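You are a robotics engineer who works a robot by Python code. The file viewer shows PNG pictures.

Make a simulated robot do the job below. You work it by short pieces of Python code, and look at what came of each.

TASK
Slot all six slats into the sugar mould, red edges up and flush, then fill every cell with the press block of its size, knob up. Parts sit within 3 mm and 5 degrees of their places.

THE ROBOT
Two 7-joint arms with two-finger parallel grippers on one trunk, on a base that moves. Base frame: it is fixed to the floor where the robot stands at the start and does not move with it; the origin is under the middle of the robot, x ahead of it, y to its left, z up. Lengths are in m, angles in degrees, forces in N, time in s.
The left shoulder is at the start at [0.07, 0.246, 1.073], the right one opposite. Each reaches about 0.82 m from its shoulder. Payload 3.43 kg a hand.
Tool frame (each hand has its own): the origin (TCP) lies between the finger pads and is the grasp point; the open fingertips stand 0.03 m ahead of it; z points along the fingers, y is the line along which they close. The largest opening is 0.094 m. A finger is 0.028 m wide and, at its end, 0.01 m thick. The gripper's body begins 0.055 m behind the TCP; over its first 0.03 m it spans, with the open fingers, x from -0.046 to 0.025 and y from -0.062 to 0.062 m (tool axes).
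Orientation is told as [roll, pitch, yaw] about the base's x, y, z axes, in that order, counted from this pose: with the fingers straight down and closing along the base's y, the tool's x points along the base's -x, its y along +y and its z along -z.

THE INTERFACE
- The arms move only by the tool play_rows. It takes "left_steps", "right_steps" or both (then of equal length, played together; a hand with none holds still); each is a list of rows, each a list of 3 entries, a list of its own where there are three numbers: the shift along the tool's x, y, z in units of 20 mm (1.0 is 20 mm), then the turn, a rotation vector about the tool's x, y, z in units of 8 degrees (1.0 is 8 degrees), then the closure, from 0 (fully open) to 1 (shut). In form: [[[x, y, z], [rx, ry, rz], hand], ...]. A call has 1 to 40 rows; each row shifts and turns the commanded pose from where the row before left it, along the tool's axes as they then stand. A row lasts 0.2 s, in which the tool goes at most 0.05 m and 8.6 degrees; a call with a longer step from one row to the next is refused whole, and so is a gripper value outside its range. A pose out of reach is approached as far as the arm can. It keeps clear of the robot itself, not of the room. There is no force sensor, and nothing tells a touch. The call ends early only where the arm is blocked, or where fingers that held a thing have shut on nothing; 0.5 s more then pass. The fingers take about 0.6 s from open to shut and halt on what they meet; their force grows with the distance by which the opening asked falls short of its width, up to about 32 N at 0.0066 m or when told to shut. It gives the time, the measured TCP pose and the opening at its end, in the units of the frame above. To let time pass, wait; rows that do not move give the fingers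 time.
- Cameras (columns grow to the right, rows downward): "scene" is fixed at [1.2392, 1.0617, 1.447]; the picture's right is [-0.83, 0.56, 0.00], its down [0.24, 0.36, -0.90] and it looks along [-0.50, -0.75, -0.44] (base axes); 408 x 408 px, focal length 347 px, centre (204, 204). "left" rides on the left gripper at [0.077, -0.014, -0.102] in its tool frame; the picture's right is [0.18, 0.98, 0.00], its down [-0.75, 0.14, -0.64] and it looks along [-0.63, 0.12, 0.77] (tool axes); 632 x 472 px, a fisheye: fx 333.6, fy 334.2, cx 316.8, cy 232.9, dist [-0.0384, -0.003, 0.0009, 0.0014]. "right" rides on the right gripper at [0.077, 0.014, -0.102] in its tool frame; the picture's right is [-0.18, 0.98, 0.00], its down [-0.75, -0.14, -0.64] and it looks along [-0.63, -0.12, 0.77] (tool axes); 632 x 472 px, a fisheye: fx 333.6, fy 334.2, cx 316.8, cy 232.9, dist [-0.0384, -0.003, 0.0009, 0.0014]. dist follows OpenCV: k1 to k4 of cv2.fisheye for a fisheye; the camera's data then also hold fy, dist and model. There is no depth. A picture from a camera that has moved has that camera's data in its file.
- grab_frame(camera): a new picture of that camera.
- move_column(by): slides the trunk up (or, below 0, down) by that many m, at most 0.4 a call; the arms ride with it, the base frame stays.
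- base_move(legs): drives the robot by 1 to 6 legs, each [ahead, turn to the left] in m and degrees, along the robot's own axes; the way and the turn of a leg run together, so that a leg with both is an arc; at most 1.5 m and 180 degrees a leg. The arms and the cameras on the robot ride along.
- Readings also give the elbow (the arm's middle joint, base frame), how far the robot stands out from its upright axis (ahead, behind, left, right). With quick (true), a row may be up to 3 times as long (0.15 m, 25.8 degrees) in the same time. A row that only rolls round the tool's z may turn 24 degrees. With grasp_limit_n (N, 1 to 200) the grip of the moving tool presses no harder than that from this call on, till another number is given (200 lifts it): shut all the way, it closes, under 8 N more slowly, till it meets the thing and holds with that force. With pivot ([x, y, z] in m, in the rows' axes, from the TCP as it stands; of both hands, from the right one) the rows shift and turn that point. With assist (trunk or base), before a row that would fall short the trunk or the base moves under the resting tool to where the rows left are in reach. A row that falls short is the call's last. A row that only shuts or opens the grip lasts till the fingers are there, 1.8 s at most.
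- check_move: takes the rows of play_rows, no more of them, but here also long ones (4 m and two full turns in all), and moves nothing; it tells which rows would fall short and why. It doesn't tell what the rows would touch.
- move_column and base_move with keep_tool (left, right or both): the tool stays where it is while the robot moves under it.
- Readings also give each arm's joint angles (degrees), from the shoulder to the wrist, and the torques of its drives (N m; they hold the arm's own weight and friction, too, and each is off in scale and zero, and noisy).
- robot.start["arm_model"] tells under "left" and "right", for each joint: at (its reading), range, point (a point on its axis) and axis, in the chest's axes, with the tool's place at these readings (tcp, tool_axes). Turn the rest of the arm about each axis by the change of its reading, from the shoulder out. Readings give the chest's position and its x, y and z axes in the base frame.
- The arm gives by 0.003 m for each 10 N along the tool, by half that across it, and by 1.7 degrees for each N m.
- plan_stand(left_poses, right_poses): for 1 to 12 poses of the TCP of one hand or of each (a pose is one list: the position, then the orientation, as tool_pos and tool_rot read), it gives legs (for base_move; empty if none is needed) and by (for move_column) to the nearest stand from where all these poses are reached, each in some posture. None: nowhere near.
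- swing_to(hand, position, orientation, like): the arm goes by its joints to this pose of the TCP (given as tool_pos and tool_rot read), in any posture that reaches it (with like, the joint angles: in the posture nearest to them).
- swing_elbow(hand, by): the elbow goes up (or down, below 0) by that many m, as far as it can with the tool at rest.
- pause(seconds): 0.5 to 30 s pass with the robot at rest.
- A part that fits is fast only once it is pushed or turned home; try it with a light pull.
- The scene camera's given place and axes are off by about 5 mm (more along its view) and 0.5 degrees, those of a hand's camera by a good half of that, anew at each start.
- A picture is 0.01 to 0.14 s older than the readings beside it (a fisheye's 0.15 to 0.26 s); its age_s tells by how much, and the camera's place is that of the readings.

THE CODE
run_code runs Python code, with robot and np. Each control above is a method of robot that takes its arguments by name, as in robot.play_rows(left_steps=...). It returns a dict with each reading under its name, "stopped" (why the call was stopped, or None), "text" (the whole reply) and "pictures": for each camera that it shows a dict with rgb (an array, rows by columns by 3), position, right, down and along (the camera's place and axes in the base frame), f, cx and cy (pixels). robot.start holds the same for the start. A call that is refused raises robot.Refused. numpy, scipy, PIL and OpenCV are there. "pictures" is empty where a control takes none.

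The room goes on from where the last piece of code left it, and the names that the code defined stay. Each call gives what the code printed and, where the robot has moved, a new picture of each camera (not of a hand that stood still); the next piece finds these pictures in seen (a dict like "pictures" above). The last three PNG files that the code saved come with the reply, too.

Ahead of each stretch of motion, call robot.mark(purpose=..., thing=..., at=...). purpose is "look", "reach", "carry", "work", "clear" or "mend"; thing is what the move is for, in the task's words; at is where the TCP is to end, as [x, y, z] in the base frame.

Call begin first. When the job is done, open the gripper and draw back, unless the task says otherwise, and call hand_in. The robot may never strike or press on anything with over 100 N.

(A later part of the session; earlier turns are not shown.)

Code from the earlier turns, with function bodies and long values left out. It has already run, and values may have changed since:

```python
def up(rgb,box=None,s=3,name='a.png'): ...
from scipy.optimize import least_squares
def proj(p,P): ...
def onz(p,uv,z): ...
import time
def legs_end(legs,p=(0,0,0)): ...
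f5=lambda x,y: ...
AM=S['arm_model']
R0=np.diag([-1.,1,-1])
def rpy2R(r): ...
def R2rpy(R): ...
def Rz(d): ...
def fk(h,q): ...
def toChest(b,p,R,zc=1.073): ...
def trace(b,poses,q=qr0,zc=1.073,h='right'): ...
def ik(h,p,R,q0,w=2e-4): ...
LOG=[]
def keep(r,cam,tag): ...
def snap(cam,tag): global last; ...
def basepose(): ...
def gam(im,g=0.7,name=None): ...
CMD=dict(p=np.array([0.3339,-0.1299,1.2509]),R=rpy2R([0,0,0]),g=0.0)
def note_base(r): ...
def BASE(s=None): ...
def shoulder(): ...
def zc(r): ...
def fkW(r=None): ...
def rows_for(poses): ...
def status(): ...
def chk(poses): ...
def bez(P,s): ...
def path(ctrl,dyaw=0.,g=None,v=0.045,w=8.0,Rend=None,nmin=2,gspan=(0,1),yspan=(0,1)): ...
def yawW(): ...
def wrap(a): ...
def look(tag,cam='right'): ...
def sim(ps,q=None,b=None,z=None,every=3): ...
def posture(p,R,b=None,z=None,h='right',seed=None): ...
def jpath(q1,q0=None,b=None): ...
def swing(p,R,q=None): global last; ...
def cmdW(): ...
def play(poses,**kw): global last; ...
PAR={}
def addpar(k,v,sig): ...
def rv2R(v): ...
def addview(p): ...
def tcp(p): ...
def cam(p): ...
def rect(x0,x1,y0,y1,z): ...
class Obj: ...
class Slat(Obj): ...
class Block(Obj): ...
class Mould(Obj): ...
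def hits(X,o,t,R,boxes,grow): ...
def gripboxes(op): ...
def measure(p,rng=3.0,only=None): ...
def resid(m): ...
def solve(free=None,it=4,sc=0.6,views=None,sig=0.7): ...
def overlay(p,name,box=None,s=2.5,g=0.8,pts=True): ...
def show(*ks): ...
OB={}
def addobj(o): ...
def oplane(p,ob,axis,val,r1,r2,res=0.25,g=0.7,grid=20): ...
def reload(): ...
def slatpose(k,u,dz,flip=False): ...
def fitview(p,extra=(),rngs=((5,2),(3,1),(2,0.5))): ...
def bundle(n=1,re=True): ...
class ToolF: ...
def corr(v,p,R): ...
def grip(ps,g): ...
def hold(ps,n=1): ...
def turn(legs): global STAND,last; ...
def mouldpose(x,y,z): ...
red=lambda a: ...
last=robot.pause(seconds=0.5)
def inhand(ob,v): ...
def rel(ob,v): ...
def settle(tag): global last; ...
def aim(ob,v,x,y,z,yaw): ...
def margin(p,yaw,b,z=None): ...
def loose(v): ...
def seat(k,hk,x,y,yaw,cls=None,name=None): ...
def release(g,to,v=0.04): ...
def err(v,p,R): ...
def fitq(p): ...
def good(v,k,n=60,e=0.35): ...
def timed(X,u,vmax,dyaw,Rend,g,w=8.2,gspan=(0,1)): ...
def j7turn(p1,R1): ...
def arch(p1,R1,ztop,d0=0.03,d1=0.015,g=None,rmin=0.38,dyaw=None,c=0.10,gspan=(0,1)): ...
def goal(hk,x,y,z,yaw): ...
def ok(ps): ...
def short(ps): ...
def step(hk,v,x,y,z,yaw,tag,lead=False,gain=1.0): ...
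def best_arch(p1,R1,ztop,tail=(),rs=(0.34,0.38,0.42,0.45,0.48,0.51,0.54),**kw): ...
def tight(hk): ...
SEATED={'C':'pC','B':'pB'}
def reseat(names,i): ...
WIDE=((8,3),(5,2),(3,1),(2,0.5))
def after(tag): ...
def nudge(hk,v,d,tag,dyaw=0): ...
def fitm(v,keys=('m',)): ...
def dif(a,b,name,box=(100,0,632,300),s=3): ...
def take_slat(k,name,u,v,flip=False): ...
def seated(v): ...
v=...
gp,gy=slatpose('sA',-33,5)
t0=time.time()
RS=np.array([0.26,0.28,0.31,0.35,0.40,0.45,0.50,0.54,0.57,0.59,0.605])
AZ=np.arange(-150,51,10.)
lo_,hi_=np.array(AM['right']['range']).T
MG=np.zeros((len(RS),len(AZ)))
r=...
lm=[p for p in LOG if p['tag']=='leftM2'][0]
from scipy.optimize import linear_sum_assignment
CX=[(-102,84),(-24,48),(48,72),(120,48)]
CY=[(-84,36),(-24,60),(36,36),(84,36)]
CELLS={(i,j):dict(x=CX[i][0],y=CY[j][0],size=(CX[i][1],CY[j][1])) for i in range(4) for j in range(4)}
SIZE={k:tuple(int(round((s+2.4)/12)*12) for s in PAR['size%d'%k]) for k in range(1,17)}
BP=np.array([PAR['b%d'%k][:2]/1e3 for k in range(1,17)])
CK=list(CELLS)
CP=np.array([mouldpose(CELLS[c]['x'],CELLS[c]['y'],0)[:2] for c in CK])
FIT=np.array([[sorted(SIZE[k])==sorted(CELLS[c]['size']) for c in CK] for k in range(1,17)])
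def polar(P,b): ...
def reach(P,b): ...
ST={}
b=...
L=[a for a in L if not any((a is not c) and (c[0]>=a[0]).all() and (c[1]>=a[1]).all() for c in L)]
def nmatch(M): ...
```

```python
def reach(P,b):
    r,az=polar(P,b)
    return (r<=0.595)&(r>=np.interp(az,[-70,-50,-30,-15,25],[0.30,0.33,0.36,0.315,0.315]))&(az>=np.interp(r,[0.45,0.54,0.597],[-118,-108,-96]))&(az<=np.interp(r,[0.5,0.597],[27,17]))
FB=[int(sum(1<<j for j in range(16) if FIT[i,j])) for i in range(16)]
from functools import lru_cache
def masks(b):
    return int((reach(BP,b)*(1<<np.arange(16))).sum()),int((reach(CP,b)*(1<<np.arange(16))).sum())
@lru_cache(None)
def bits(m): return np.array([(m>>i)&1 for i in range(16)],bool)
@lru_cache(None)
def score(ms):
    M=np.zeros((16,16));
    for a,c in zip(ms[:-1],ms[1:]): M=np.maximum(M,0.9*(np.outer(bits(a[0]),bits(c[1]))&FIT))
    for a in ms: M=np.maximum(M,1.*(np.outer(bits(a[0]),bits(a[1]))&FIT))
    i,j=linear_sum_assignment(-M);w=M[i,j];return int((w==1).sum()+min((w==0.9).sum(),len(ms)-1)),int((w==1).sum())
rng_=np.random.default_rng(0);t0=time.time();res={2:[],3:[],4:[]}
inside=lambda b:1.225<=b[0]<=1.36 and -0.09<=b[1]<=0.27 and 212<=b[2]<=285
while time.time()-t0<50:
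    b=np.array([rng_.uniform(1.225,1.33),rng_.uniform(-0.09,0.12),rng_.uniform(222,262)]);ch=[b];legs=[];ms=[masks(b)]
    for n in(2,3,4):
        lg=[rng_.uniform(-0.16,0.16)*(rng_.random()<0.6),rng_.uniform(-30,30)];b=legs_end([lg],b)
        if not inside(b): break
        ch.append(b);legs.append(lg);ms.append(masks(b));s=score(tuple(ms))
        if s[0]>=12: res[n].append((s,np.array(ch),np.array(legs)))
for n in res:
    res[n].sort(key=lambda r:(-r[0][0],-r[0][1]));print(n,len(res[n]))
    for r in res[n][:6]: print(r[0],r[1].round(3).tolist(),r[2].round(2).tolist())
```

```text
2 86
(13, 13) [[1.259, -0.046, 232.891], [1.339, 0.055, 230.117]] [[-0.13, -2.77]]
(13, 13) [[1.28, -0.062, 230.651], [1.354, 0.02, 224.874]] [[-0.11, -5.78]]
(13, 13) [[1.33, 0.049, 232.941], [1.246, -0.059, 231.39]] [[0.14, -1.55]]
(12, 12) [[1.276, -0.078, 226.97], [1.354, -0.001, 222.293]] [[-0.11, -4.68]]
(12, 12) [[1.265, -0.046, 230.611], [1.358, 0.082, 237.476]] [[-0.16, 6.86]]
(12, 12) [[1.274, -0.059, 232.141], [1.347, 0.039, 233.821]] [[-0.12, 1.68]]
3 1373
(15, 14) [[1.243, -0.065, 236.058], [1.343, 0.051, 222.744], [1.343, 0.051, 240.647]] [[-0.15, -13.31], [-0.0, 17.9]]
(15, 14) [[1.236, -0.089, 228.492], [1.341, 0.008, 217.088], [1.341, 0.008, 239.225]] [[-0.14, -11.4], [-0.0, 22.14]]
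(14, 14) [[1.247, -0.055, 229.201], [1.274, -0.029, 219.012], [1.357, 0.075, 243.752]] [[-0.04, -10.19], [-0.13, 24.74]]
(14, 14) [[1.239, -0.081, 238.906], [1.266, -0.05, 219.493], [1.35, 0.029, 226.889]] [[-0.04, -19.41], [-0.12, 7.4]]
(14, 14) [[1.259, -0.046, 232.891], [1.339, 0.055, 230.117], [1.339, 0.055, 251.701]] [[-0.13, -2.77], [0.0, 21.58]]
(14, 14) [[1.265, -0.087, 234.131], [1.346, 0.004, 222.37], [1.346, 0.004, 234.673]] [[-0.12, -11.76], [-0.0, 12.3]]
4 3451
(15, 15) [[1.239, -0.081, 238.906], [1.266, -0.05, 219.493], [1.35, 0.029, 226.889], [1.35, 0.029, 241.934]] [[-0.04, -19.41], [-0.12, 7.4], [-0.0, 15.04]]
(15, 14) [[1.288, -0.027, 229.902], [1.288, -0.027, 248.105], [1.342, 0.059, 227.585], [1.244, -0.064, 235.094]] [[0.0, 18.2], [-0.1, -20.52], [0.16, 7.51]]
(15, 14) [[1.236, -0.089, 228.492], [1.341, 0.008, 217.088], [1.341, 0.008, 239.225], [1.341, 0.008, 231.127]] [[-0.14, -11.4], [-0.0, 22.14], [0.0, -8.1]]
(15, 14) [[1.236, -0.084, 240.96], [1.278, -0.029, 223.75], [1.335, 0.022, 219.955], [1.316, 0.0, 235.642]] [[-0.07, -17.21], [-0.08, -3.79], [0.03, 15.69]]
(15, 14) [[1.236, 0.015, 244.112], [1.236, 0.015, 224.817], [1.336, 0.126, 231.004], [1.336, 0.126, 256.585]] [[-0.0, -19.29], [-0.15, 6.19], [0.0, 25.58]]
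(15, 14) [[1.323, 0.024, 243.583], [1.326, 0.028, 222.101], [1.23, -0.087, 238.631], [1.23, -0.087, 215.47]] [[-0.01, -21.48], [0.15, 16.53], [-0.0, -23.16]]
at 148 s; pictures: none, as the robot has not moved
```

```python
ALLP=np.vstack([BP,CP,mouldpose(6,-33,0)[:2]])
def comfort(b,P=ALLP):
    h=np.radians(b[2]);s=b[:2]+np.array([0.0699*np.cos(h)+0.2463*np.sin(h),0.0699*np.sin(h)-0.2463*np.cos(h)]);d=P-s
    r=np.hypot(d[:,0],d[:,1]);az=wrap(np.degrees(np.arctan2(d[:,1],d[:,0]))-b[2])
    return np.min([(0.607-r)/0.022,(r-np.interp(az,[-70,-50,-30,-15,25],[0.285,0.315,0.345,0.30,0.30]))/0.03,(az-np.interp(r,[0.45,0.54,0.6],[-123,-113,-100]))/9,(np.interp(r,[0.5,0.6],[34,23])-az)/10],0)
def plancost(x,ret=False):
    ch=[x[:3]]
    for lg in x[3:].reshape(-1,2): ch.append(legs_end([lg],ch[-1]))
    pen=sum(300*(max(0,1.225-b[0])+max(0,b[0]-1.36)+max(0,-0.08-b[1]))+0.5*max(0,216-b[2]) for b in ch)
    C=np.array([comfort(b) for b in ch]);K=np.clip(1-C,0,None);K=np.where(K<1,K**3,1+3*(K-1))
    M=np.array([K[s,:16,None]+K[s,None,16:32] for s in range(len(ch))]+[K[s,:16,None]+K[s+1,None,16:32] for s in range(len(ch)-1)]);n=len(ch)
    M0=M[:n].min(0)+1e3*~FIT;W=M[:n].argmin(0);used=[]
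    for _ in range(n-1):
        i,j=linear_sum_assignment(M0);base=M0[i,j].sum();best=(0.05,None)
        for t in range(n-1):
            if t in used: continue
            Mt=np.minimum(M0,M[n+t]+1e3*~FIT);i2,j2=linear_sum_assignment(Mt);g=M0[i2,j2]-Mt[i2,j2]
            for k in np.argsort(-g)[:2]:
                if g[k]<0.05: break
                M1=M0.copy();M1[k,j2[k]]=Mt[k,j2[k]];a,c=linear_sum_assignment(M1);gain=base-M1[a,c].sum()
                if gain>best[0]: best=(gain,(t,k,j2[k],M1))
        if best[1] is None: break
        t,k,jj,M0=best[1];W[k,jj]=n+t;used.append(t)
    i,j=linear_sum_assignment(M0);c=M0[i,j].sum()+pen+3*K[0,32]+0.004*np.abs(x[4::2]).sum()+0.5*np.abs(x[3::2]).sum()
    return (c,ch,[(int(W[a,b_]),int(a+1),CK[b_],round(float(M0[a,b_]),2)) for a,b_ in zip(i,j)]) if ret else c
def anneal(x,it):
    c=plancost(x);sg=np.r_[0.02,0.02,4,np.tile([0.025,5],(len(x)-3)//2)]
    for k in range(it):
        y=x+sg*rng_.normal(size=len(x))*(rng_.random(len(x))<0.4)*rng_.choice([0.2,0.6,1.5]);d=plancost(y)
        if d<c+0.15*(1-k/it)*rng_.exponential(): x,c=y,d
    return c,x
t0=time.time();OUT={3:[],4:[]}
for n in(3,4):
    for r in res[n][:10]:
        OUT[n].append(anneal(np.r_[r[1][0],r[2].ravel()],2500))
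    OUT[n].sort(key=lambda a:a[0]);print(n,time.time()-t0,[round(a[0],2) for a in OUT[n]])
    for c,x in OUT[n][:3]:
        c,ch,asg=plancost(x,True);print(round(c,2),np.round(ch,3).tolist(),x[3:].round(2));print('   ',sorted(asg))
```

```text
3 9.092440843582153 [np.float64(0.96), np.float64(1.07), np.float64(1.08), np.float64(1.1), np.float64(1.11), np.float64(1.12), np.float64(1.18), np.float64(1.99), np.float64(1.99), np.float64(2.02)]
0.96 [[1.226, -0.049, 225.393], [1.335, 0.069, 228.675], [1.313, 0.035, 243.957]] [-0.16  3.28  0.04 15.28]
    [(0, 1, (1, 2), 0.03), (0, 2, (2, 2), 0.0), (0, 6, (2, 3), 0.01), (0, 7, (3, 2), 0.0), (0, 14, (3, 3), 0.0), (1, 3, (1, 0), 0.0), (1, 4, (2, 0), 0.0), (1, 5, (1, 1), 0.06), (1, 15, (3, 0), 0.0), (2, 9, (0, 1), 0.0), (2, 10, (2, 1), 0.1), (2, 11, (1, 3), 0.02), (2, 12, (0, 2), 0.0), (2, 13, (0, 3), 0.09), (3, 8, (0, 0), 0.47), (4, 16, (3, 1), 0.0)]
1.07 [[1.225, -0.045, 231.574], [1.326, 0.08, 230.93], [1.33, 0.088, 255.495]] [-0.16 -0.64 -0.01 24.56]
    [(0, 1, (1, 3), 0.0), (0, 2, (2, 2), 0.0), (0, 6, (2, 3), 0.0), (0, 7, (3, 3), 0.0), (0, 11, (3, 2), 0.0), (0, 13, (0, 2), 0.48), (1, 4, (2, 0), 0.05), (1, 14, (3, 0), 0.0), (1, 15, (1, 0), 0.0), (1, 16, (1, 1), 0.0), (2, 5, (3, 1), 0.01), (2, 9, (0, 1), 0.0), (2, 10, (2, 1), 0.0), (2, 12, (0, 3), 0.03), (3, 8, (0, 0), 0.31), (4, 3, (1, 2), 0.0)]
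1.08 [[1.225, -0.047, 231.434], [1.335, 0.09, 230.793], [1.335, 0.09, 256.094]] [-0.18 -0.64  0.   25.3 ]
    [(0, 1, (3, 3), 0.0), (0, 2, (2, 2), 0.0), (0, 6, (2, 3), 0.0), (0, 7, (1, 2), 0.0), (0, 8, (0, 2), 0.45), (0, 11, (3, 2), 0.0), (0, 14, (1, 3), 0.05), (1, 3, (3, 0), 0.0), (1, 4, (2, 0), 0.0), (1, 15, (1, 0), 0.0), (2, 5, (1, 1), 0.0), (2, 9, (0, 1), 0.0), (2, 10, (2, 1), 0.0), (2, 12, (0, 3), 0.04), (3, 13, (0, 0), 0.34), (4, 16, (3, 1), 0.0)]
4 19.41965079307556 [np.float64(0.44), np.float64(0.46), np.float64(0.48), np.float64(0.49), np.float64(0.51), np.float64(0.52), np.float64(0.62), np.float64(0.69), np.float64(0.76), np.float64(1.35)]
0.44 [[1.227, -0.024, 238.047], [1.23, -0.021, 221.615], [1.336, 0.072, 220.637], [1.341, 0.08, 249.424]] [ -0.   -16.43  -0.14  -0.98  -0.01  28.79]
    [(0, 1, (1, 0), 0.0), (0, 2, (2, 2), 0.0), (0, 6, (2, 3), 0.0), (0, 7, (1, 3), 0.0), (0, 8, (0, 3), 0.11), (0, 11, (3, 3), 0.0), (1, 14, (3, 0), 0.0), (1, 15, (3, 2), 0.0), (1, 16, (3, 1), 0.0), (2, 4, (2, 0), 0.01), (3, 5, (1, 1), 0.01), (3, 9, (0, 1), 0.0), (3, 10, (2, 1), 0.0), (3, 12, (0, 0), 0.0), (3, 13, (0, 2), 0.06), (6, 3, (1, 2), 0.0)]
0.46 [[1.23, -0.013, 238.573], [1.24, -0.001, 217.818], [1.344, 0.09, 225.25], [1.344, 0.091, 250.939]] [ -0.02 -20.76  -0.14   7.43  -0.    25.69]
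    [(0, 1, (3, 3), 0.0), (0, 2, (2, 2), 0.0), (0, 6, (2, 3), 0.0), (0, 7, (1, 3), 0.0), (0, 8, (0, 2), 0.06), (0, 9, (0, 1), 0.0), (0, 11, (3, 2), 0.0), (0, 12, (0, 3), 0.02), (1, 14, (3, 0), 0.0), (1, 16, (3, 1), 0.0), (2, 4, (2, 0), 0.0), (2, 15, (1, 0), 0.01), (3, 5, (1, 1), 0.0), (3, 10, (2, 1), 0.0), (3, 13, (0, 0), 0.08), (6, 3, (1, 2), 0.0)]
0.48 [[1.227, -0.024, 237.955], [1.231, -0.019, 223.592], [1.341, 0.091, 226.269], [1.346, 0.1, 252.023]] [ -0.01 -14.36  -0.16   2.68  -0.01  25.75]
    [(0, 1, (1, 2), 0.0), (0, 2, (2, 2), 0.0), (0, 6, (2, 3), 0.0), (0, 7, (1, 3), 0.0), (0, 8, (0, 3), 0.11), (0, 11, (3, 3), 0.0), (1, 14, (3, 2), 0.0), (1, 15, (3, 0), 0.0), (1, 16, (3, 1), 0.0), (2, 3, (1, 0), 0.0), (2, 4, (2, 0), 0.0), (3, 5, (1, 1), 0.0), (3, 9, (0, 1), 0.0), (3, 10, (2, 1), 0.0), (3, 12, (0, 0), 0.0), (3, 13, (0, 2), 0.12)]
at 148 s; pictures: none, as the robot has not moved
```

```python
p,R=cmdW()
robot.mark(purpose='clear',thing='fifth slat',at=(p+[0,0,0.06]).tolist())
reseat('CBEF',len(LOG));seat('D','hD2',-0.2,59.7,0);SEATED['D']='pD';play(grip([],0.66))
z0=zc(last);last=robot.move_column(by=0.06);note_base(last);CMD['p']=CMD['p']+[0,0,zc(last)-z0];status()
v=after('afterD');overlay(v,'m.png')
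gp,gy=slatpose('sA',-34,5);gR=rpy2R([0,0,gy])
robot.mark(purpose='reach',thing='last slat (short, three notches below)',at=gp.tolist())
turn([[0,240-BASE()[2]]]);vl=loose(look('leftM3','left'))
ps=best_arch(gp+[0,0,0.045],gR,1.04,[(gp,gR,0.66)],d0=0.0);assert ps
play(ps);v=settle('preA');print(fitview(v,['sA']));show('sA');fitq(v)
if good(v,'sA'): v=take_slat('sA','A',-34,v)
overlay(v,'r.png')
```

```text
cmd [ 0.8246 -0.4373  0.9581] [ -0.32  -0.14 -15.95] | fk-cmd [ 3.   1.6 -3.2] [ 0.25 -0.03 -0.23] | read-cmd [ 1.2  1.5 -4.4] [ 0.44  0.02 -0.15]
  q [102.0, -8.2, -81.6, 55.0, 112.9, -111.5, -79.5] open 0.032 elbow z 1.1317 zc 1.073 tq [24.12, -0.65, -6.88, -1.21, -0.08, -0.04, -0.03] t 148.3  ['chest axes: [[0.07, -0.9975, -0.0002], [0.9975, 0.07, 0.0], [0.0, -0.0002, 1.0]]']
cmd [ 0.8246 -0.4373  1.0181] [ -0.32  -0.14 -15.95] | fk-cmd [ 3.3  1.8 -4. ] [ 0.4   0.04 -0.03] | read-cmd [ 1.3  2.6 -5.2] [ 0.44  0.02 -0.05]
  q [101.6, -8.3, -82.2, 55.0, 113.6, -111.9, -79.5] open 0.032 elbow z 1.1899 zc 1.133 tq [25.18, -1.5, -7.42, -0.61, -0.11, -0.14, 0.07] t 149.7  []
0.14503270901577336 {'C': [0.3, 11.7, -35.2, 0.1, -0.1, 0.2], 'B': [-54.1, -0.6, -35.1, 0.1, 0.0, 89.9], 'E': [0.2, -60.4, -35.1, -0.1, -0.0, -0.0], 'F': [90.0, -0.4, -34.8, 0.0, 0.0, 90.0], 'D': [-0.4, 59.9, -36.4, 0.1, -0.0, 0.1]}
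base [  1.2372   0.2037 239.6675]
cmd [ 0.5344 -0.0912  1.0181] [ -0.32  -0.14 -50.39] | fk-cmd [ 3.8 -0.8 -3.1] [ 0.23 -0.17 -0.05] | read-cmd [ 3.3 -0.1 -4.2] [ 0.3  -0.3   0.09]
  q [101.8, -8.3, -82.0, 55.0, 113.4, -111.8, -79.5] open 0.032 elbow z 1.1884 zc 1.133 tq [24.71, -1.34, -7.41, -1.09, -0.12, 0.01, 0.07] t 152.0  []
arch rmin 0.38 29 rows [(0.34, False), (0.38, False)]
cmd [0.427  0.4812 0.9924] [ 0.    0.   94.13] | fk-cmd [ 3.4 -2.  -0.1] [ 0.36 -0.29 -0.06] | read-cmd [ 1.8 -3.8 -0.7] [ 0.43 -0.37  0.07]
  q [116.1, 55.2, -89.9, 44.8, 96.0, -103.3, 79.0] open 0.032 elbow z 1.1935 zc 1.133 tq [6.55, -7.48, -5.23, -2.15, -0.05, 0.07, 0.0] t 158.2  ['chest axes: [[-0.5035, -0.864, -0.0001], [0.864, -0.5035, 0.0001], [-0.0002, 0.0, 1.0]]']
0.18471072606525243
sA [424.5  515.4   94.13] +- [0.03 0.07 0.03]
{'b11': (16, 25, 0.46), 'b16': (90, 102, 0.2), 'sA': (207, 245, 0.14)}
target in tool [-3.57  0.96 44.48] [-0.24  0.34  0.08]
cmd [0.4256 0.485  0.9479] [ 0.24  0.34 94.05] | fk-cmd [ 3.5 -0.7 -0.1] [ 0.36 -0.18  0.1 ] | read-cmd [ 3.5 -1.7 -0. ] [ 0.25 -0.22  0.05]
  q [108.7, 57.4, -83.8, 44.6, 97.3, -98.6, 75.9] open 0.032 elbow z 1.1724 zc 1.133 tq [6.3, -5.74, -5.71, -1.94, -0.01, 0.03, -0.03] t 160.2  ['chest axes: [[-0.5035, -0.864, -0.0002], [0.864, -0.5035, 0.0001], [-0.0002, -0.0001, 1.0]]']
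cmd [0.4256 0.485  0.9479] [ 0.24  0.34 94.05] | fk-cmd [ 3.8 -0.3 -0.2] [ 0.34 -0.25  0.05] | read-cmd [ 3.4 -1.8  0.5] [ 0.25 -0.22  0.05]
  q [108.7, 57.5, -83.8, 44.5, 97.3, -98.7, 76.0] open 0.011 elbow z 1.1724 zc 1.133 tq [7.2, -5.74, -5.58, -1.58, -0.05, -0.08, 0.04] t 160.7  ['chest axes: [[-0.5035, -0.864, -0.0001], [0.864, -0.5035, -0.0001], [0.0, -0.0001, 1.0]]']
0.20471382941087254
{'b16': (83, 86, 0.26), 'sA': (12, 144, 0.15)}
0.13182271451323824 expected [ 32.001    1.6239 -40.5844  -0.0916   0.0182  -0.1093]
hA [ 32.    -0.47 -40.59  -0.28   0.06  -0.03] +- [0.11 0.2  0.28 0.14 0.14 0.13]
v64 [-0.35  0.23 -0.68 -0.01  0.04  0.01] +- [0.5  0.38 0.35 0.06 0.05 0.05]
at 161 s; pictures: scene, right, left, m.png, r.png
```

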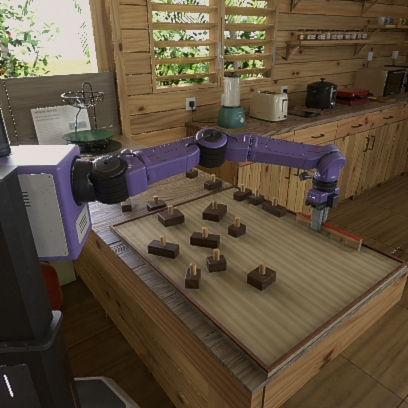

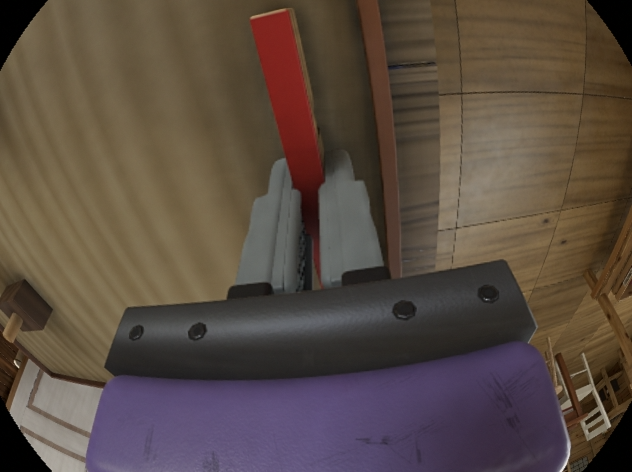

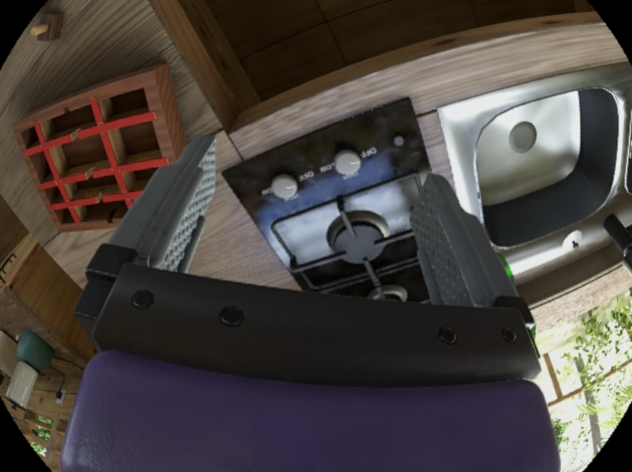

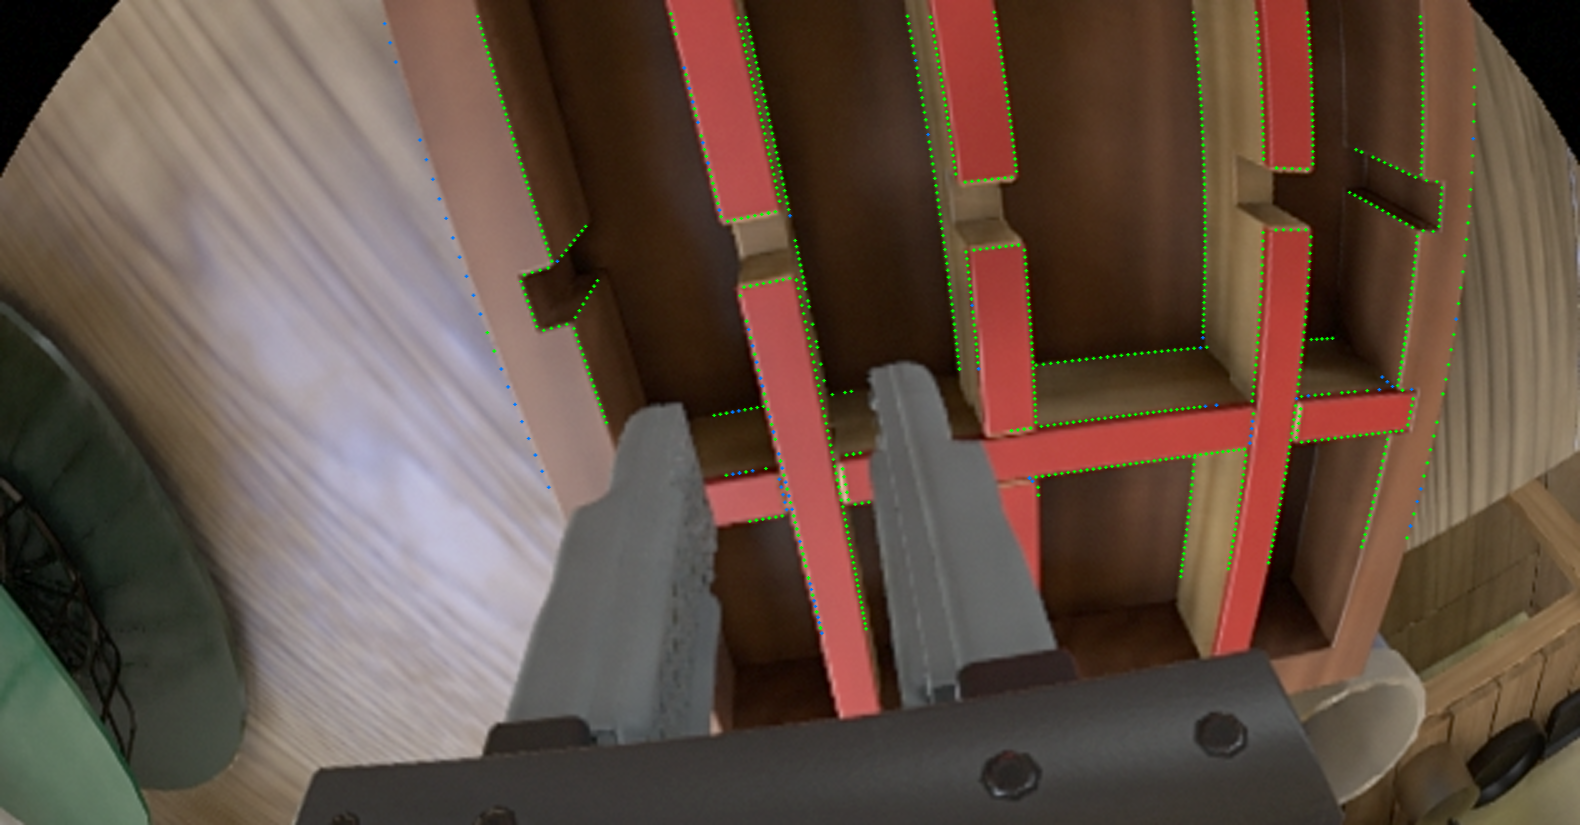

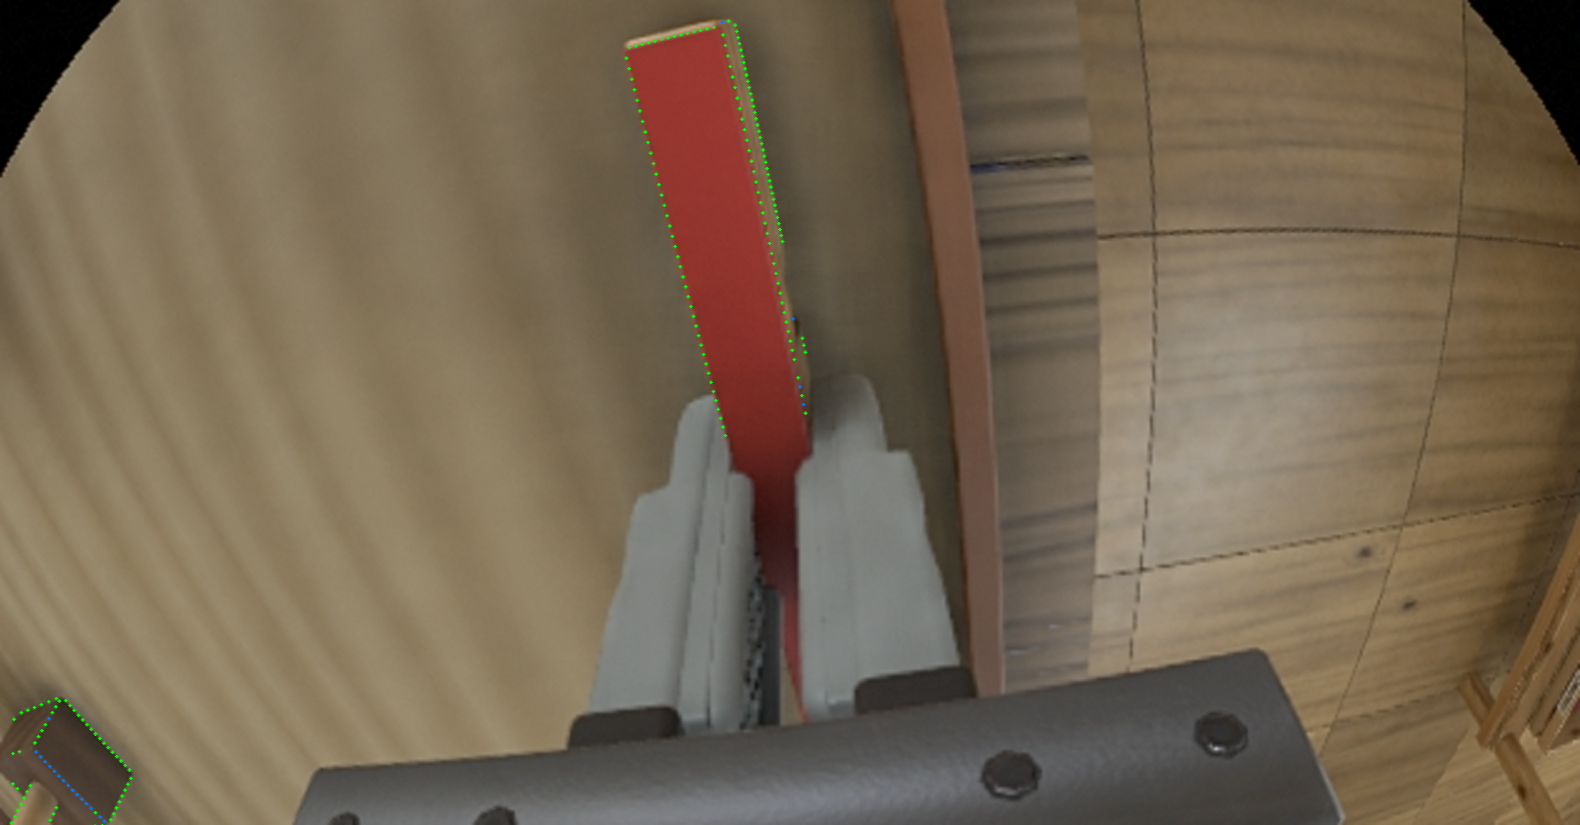

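```python
cs=cam(LOG[0])
def rob2w(x,b): return Rz(b[2])@x+[b[0],b[1],0]
obs=[((0,0,0),f5(722,845),-1),((1.237,0.204,239.7),(59,312),1),((1.237,0.204,274.1),(85,313),1),((1.236,0.204,252.5),(70,312),1)]
s=least_squares(lambda x:np.concatenate([proj(cs,rob2w(x*[1,m,1],b))-uv for b,uv,m in obs]),[-0.15,-0.1,0.83]);print(s.x,s.fun.round(1))
print('flange corner at heading 297',rob2w(s.x,(1.237,0.204,297)),'counter edge x there',1.009-0.075*0.3)
sc2=snap('scene','col');sc2['i']=len(LOG)-1;up(gam(sc2['rgb'],0.6),(0,260,160,408),6,'s.png')
for uv in[(75,378),(105,378),(133,406)]:
    for z in(0.2,0.3): print(uv,z,Rz(239.7).T@(onz(cs,uv,z)-[1.237,0.204,0]))
```

```text
[-0.1053 -0.1195  0.8351] [ -6.2   1.3  -1.1  11.2  -1.8 -14.8   0.4   2. ]
flange corner at heading 297 [1.0827 0.2436 0.8351] counter edge x there 0.9864999999999999
(75, 378) 0.2 [0.2438 0.0361 0.2   ]
(75, 378) 0.3 [ 0.1647 -0.0012  0.3   ]
(105, 378) 0.2 [ 0.236  -0.0862  0.2   ]
(105, 378) 0.3 [ 0.1575 -0.1137  0.3   ]
(133, 406) 0.2 [ 0.1086 -0.2147  0.2   ]
(133, 406) 0.3 [ 0.0402 -0.232   0.3   ]
at 161 s; pictures: s.png
```

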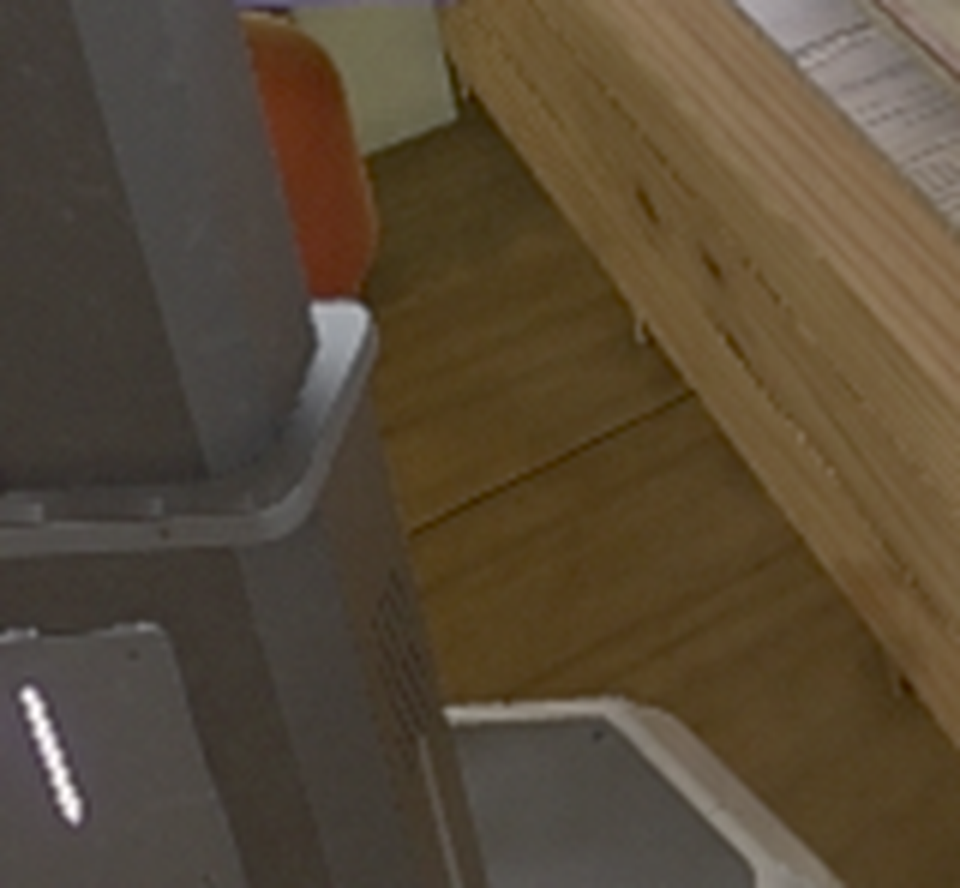

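```python
pe,_=goal('hA2',6,0,-36,90)
robot.mark(purpose='carry',thing='last slat, to the middle cross slots of the mould',at=pe.tolist())
p,R=cmdW();ps=path([p+[0,0,0.07],p+[0.005,-0.02,0.08]],v=0.035);assert ok(ps);play(ps)
turn([[0,296.5-BASE()[2]]])
v=loose(look('carryA'));fitview(v,(),WIDE);print(fitview(v,['hA2']));show('hA2');fitq(v)
p1,R1=goal('hA2',6,0,12,90);print(polar(p1,BASE()),margin(p1,R2rpy(R1)[2],BASE()),posture(p1,R1))
ps=best_arch(p1,R1,1.03,[(pe,R1,1)],d0=0.0);sim(ps);
```

```text
4 rows: every row is in reach
cmd [0.4306 0.465  1.0279] [ 0.24  0.34 94.05] | fk-cmd [ 2.5 -0.1 -0.5] [ 0.38 -0.2  -0.04] | read-cmd [ 1.8 -0.9 -2.3] [ 0.25 -0.22  0.05]
  q [119.4, 51.3, -94.3, 47.4, 98.1, -107.4, 80.9] open 0.011 elbow z 1.2113 zc 1.133 tq [8.16, -8.73, -6.51, -2.01, -0.03, -0.09, -0.02] t 162.2  ['chest axes: [[-0.5036, -0.864, 0.0], [0.864, -0.5036, 0.0003], [-0.0003, 0.0002, 1.0]]']
base [  1.2345   0.2032 296.1749]
cmd [ 0.5714 -0.3245  1.0279] [  0.24   0.34 150.5 ] | fk-cmd [ 2.2  2.4 -1.5] [0.46 0.18 0.06] | read-cmd [ 3.9  1.8 -3.5] [ 0.37  0.18 -0.  ]
  q [119.5, 51.1, -94.2, 47.7, 97.8, -107.3, 80.7] open 0.011 elbow z 1.2129 zc 1.132 tq [8.11, -8.08, -6.38, -2.41, -0.01, -0.06, 0.07] t 165.2  []
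0.1604911882431981
hA2 [ 31.97  -0.44 -40.57  -0.19   0.04  -0.  ] +- [0.11 0.12 0.27 0.11 0.14 0.07]
{'b5': (29, 40, 0.23), 'b9': (33, 42, 0.2), 'b10': (10, 16, 0.25), 'b11': (15, 27, 0.28), 'b12': (9, 12, 0.05), 'b16': (11, 13, 0.15), 'm': (182, 242, 0.2), 'pC_61': (5, 5, 0.08), 'pE_61': (79, 79, 0.13), 'pF_61': (55, 66, 0.37), 'hA2': (136, 145, 0.09)}
(array([0.432]), array([-57.1344])) e 0.0 m 18(j1) r0.436 ez1.37 j7  -14 (array([152.2942,  13.6254, -60.3543, 103.057 ,  39.1601, -62.6891, -14.2277]), np.float64(4.337191640953985e-06))
arch rmin 0.38 15 rows [(0.34, False), (0.38, False)]
0 [ 0.582 -0.325  1.029] [ 119.   49.  -94.   50.   98. -107.   76.] 0.0000 elbow z 1.22
3 [ 0.639 -0.328  1.03 ] [ 115.   35.  -93.   69.  100. -105.   47.] 0.0000 elbow z 1.23
6 [ 0.695 -0.331  1.03 ] [ 113.   24.  -92.   82.  102. -105.   22.] 0.0000 elbow z 1.23
9 [ 0.752 -0.335  1.03 ] [ 110.   13.  -92.   92.  104. -105.   -1.] 0.0000 elbow z 1.23
12 [ 0.809 -0.338  1.025] [ 108.    3.  -91.  100.  106. -106.  -22.] 0.0000 elbow z 1.22
14 [ 0.822 -0.339  1.002] [ 105.    0.  -89.  103.  108. -104.  -28.] 0.0000 elbow z 1.21
at 165 s; pictures: scene, right, left
```

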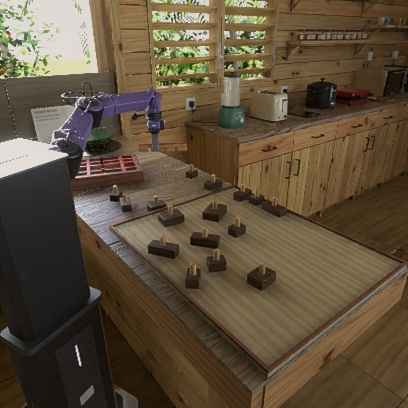

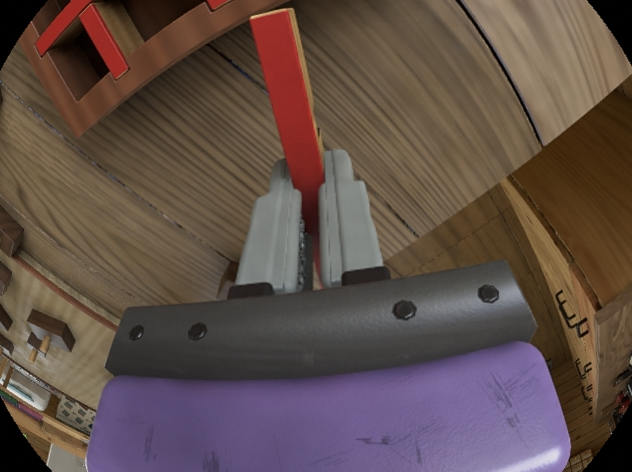

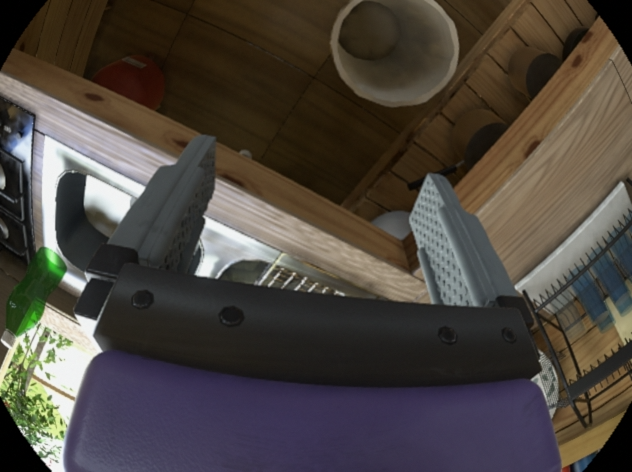

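```python
ph=p1+[0,0,0.02];qh,e=posture(ph,R1);print(qh)
def slatlow(q1):
    q0=np.array(last['right_joint angles']);b=BASE();h=PAR['hA2']
    for s in np.linspace(0,1,9):
        p,R,pts,_=fk('right',q0+(q1-q0)*s);p=Rz(b[2])@p+[b[0],b[1],zc(last)];R=Rz(b[2])@R
        print(p,R2rpy(R).round(1),[round(float((p+R@R0.T@np.array([h[0]+u,0,h[2]])/1e3)[2]),3) for u in(-109,109)])
slatlow(qh)
```

```text
[152.3938  11.4205 -62.0302 102.2349  41.4411 -66.6743 -13.6945]
[ 0.5735 -0.3222  1.0264] [ -0.1  -0.1 150.6] [0.986, 0.986]
[ 0.5956 -0.3317  1.0243] [  1.3   1.6 159.9] [0.986, 0.98]
[ 0.6218 -0.3397  1.0214] [  2.4   2.7 170.3] [0.984, 0.974]
[ 0.6518 -0.3461  1.0185] [   3.2    3.2 -178.4] [0.982, 0.97]
[ 0.6847 -0.3504  1.0165] [   3.8    3.1 -165.9] [0.98, 0.968]
[ 0.7195 -0.3522  1.0159] [   4.     2.6 -152.3] [0.979, 0.969]
[ 0.7548 -0.3509  1.0168] [   3.5    1.7 -137.8] [0.979, 0.972]
[ 0.7894 -0.3464  1.0191] [   2.3    0.7 -122.3] [0.979, 0.977]
[ 0.822  -0.3386  1.0224] [   0.2   -0.  -106. ] [0.982, 0.982]
at 165 s; pictures: none, as the robot has not moved
```

```python
ph=p1+[0,0,0.03];qh,e=posture(ph,R1);swing(ph,R1,qh)
play(path([p1],v=0.02))
v=settle('hoverA');print(fitview(v,['hA2']+list(SEATED.values())),rel(OB['hA2'],v));seated(v);fitq(v);show('hA2','v%d'%v['i']);overlay(v,'m.png')
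print(bundle(1,False),rel(OB['hA2'],v));show('hA2','dimS','dimL','mdim','slat','he_right','m','z')
```

```text
cmd [ 0.822  -0.3386  1.0324] [   0.19   -0.04 -106.02] | fk-cmd [-2.4  0.3  0.6] [-0.07  0.13  0.03] | read-cmd [-1.1 -0.5 -0.5] [-0.    0.2   0.02]
  q [152.8, 10.7, -62.9, 101.6, 41.9, -68.5, -13.3] open 0.011 elbow z 1.3739 zc 1.132 tq [11.85, -8.47, -2.67, -4.23, -0.11, 0.05, -0.03] t 167.5  []
cmd [ 0.822  -0.3386  1.0024] [   0.19   -0.04 -106.02] | fk-cmd [-2.9 -0.2  0.3] [-0.1   0.12 -0.12] | read-cmd [0.8 0.2 0.5] [-0.    0.2   0.02]
  q [150.9, 13.1, -61.3, 102.8, 41.5, -63.3, -15.7] open 0.011 elbow z 1.3647 zc 1.132 tq [10.71, -7.81, -2.86, -3.93, -0.06, 0.04, 0.01] t 168.6  ['chest axes: [[0.4418, -0.8971, -0.0002], [0.8971, 0.4418, 0.0002], [-0.0001, -0.0002, 1.0]]']
0.1768095774539108 [ 6.6124 -0.0709 11.5383 -0.0991 -0.0508 89.8397]
{'C': [0.4, 11.8, -34.8, 0.1, -0.1, 0.2], 'B': [-53.7, -0.6, -34.9, -0.4, 0.0, 89.9], 'E': [0.3, -60.2, -34.8, -0.0, -0.0, -0.0], 'F': [89.9, 0.0, -34.8, -0.2, 0.0, 89.9], 'D': [-0.1, 59.8, -35.1, 0.1, 0.1, 0.1]}
{'m': (456, 537, 0.18), 'pC_61': (205, 280, 0.19), 'pB_61': (197, 227, 0.28), 'pE_61': (452, 485, 0.29), 'pF_61': (192, 201, 0.1), 'pD': (21, 50, 0.17), 'hA2': (127, 145, 0.15)}
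hA2 [ 31.98  -0.42 -40.53  -0.14   0.07  -0.03] +- [0.1  0.1  0.26 0.09 0.13 0.07]
v67 [ 0.75  0.3  -0.88  0.02  0.03 -0.09] +- [0.1  0.06 0.07 0.05 0.04 0.02]
0.17744838326175658 [ 6.6527 -0.1255 11.7935 -0.1041 -0.0997 89.8254]
hA2 [ 31.3   -0.14 -40.55  -0.15   0.03  -0.05] +- [0.14 0.13 0.26 0.09 0.13 0.07]
dimS [217.04 -59.97  11.93  59.98] +- [0.17 0.05 0.04 0.06]
dimL [301.13 -53.93   6.01  90.19] +- [0.19 0.06 0.05 0.06]
mdim [288.97 204.67  19.64  13.61   8.04  54.95   2.48] +- [0.17 0.12 0.03 0.03 0.02 0.14 0.54]
slat [11.95 35.37 15.05  3.29] +- [0.02 0.05 0.02 0.04]
he_right [-0.41 -0.39  0.45 -0.6  -0.04  0.03] +- [0.13 0.09 0.17 0.03 0.03 0.03]
m [ 819.35 -371.    164.04] +- [0.1  0.1  0.02]
z [894.89 906.76 915.24] +- [0.19 0.2  0.15]
at 169 s; pictures: scene, right, m.png
```

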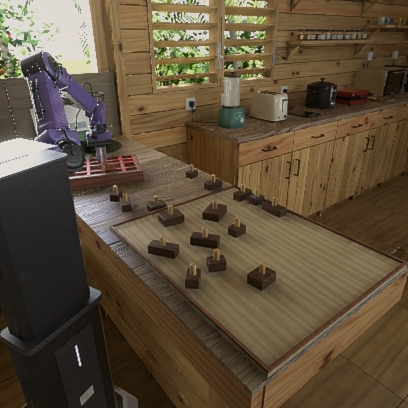

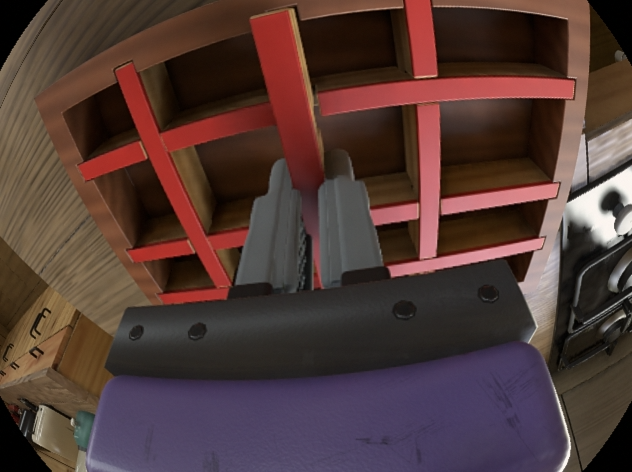

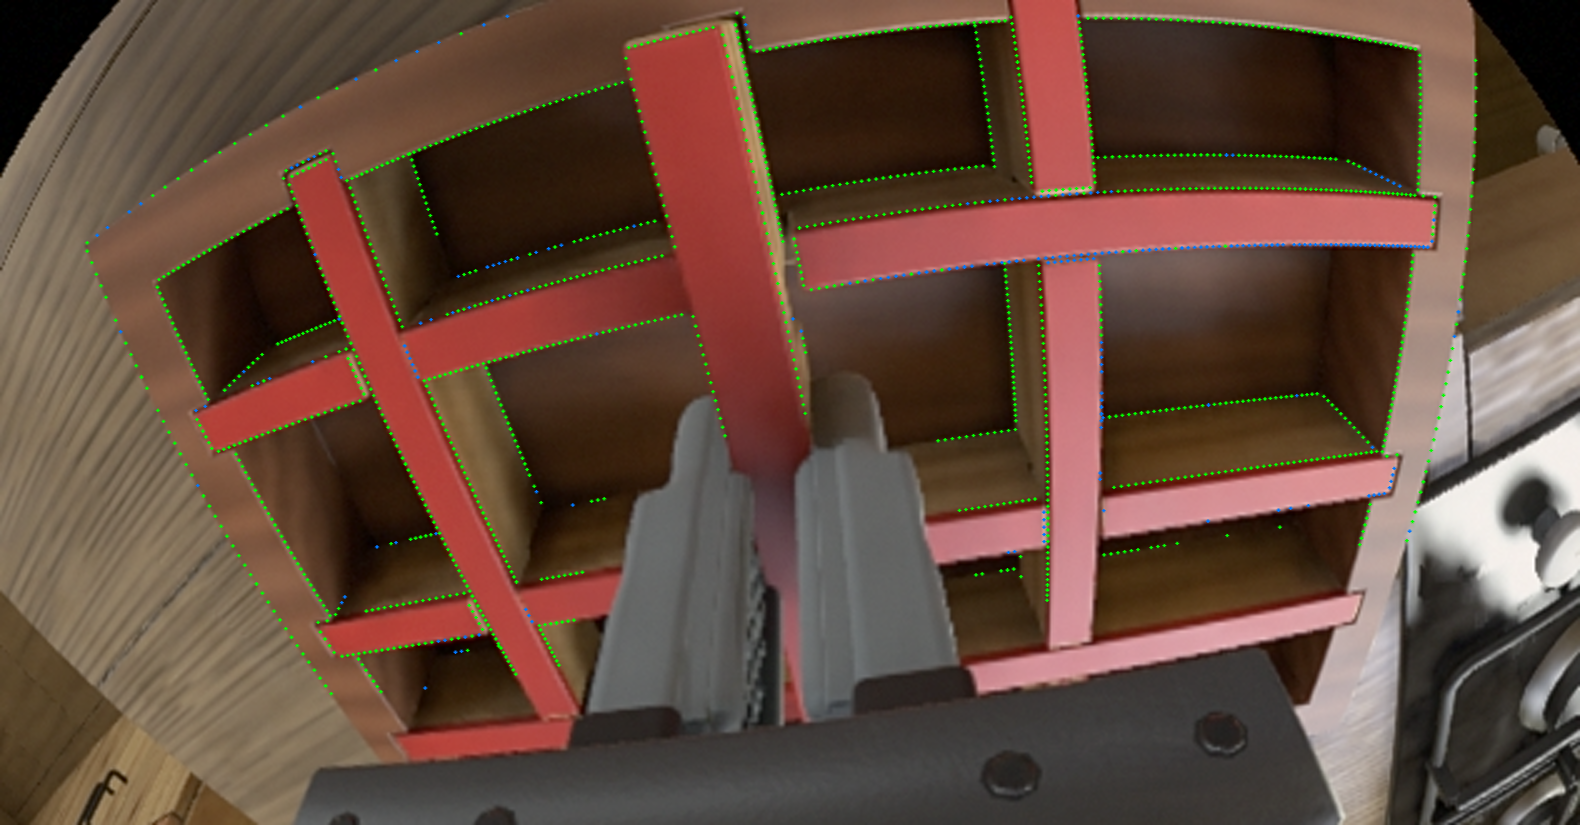

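```python
FOFF=np.array([0,-0.00012,0])
v=step('hA2',v,6.05,-0.2,1.8,90,'rimA',gain=0.7);r=rel(OB['hA2'],v)
if abs(r[0]-6.05)+abs(r[5]-90)*1.9<0.7 and abs(r[1]+0.2)<0.65:
    v=nudge('hA2',v,[0,0,-6.5],'inA');r=rel(OB['hA2'],v)
    if r[2]<-3.2 and abs(r[4])<0.6:
        v=step('hA2',v,6.1,-0.2,-23,90,'midA',gain=0.5);r=rel(OB['hA2'],v)
        if r[2]<-20.5 and abs(r[4])<0.7: v=step('hA2',v,6.1,-0.2,-36.8,90,'homeA',gain=0.6)
overlay(v,'r.png')
```

```text
cmd [ 0.8222 -0.3387  0.9925] [   0.26    0.03 -105.9 ] | fk-cmd [-3.4  1.2  0.1] [-0.04  0.21 -0.22] | read-cmd [-2.3  0.4  0.3] [-0.05  0.29 -0.1 ]
  q [150.3, 13.9, -60.8, 103.3, 41.3, -61.6, -16.6] open 0.011 elbow z 1.3649 zc 1.132 tq [11.01, -8.07, -2.86, -4.24, -0.05, 0.09, -0.02] t 170.0  ['chest axes: [[0.4418, -0.8971, -0.0001], [0.8971, 0.4418, 0.0002], [-0.0002, -0.0002, 1.0]]']
>> rimA 0.16 [ 7.45 -1.    2.31 -0.06 -0.1  89.83]
at 171 s; pictures: scene, right, r.png
```

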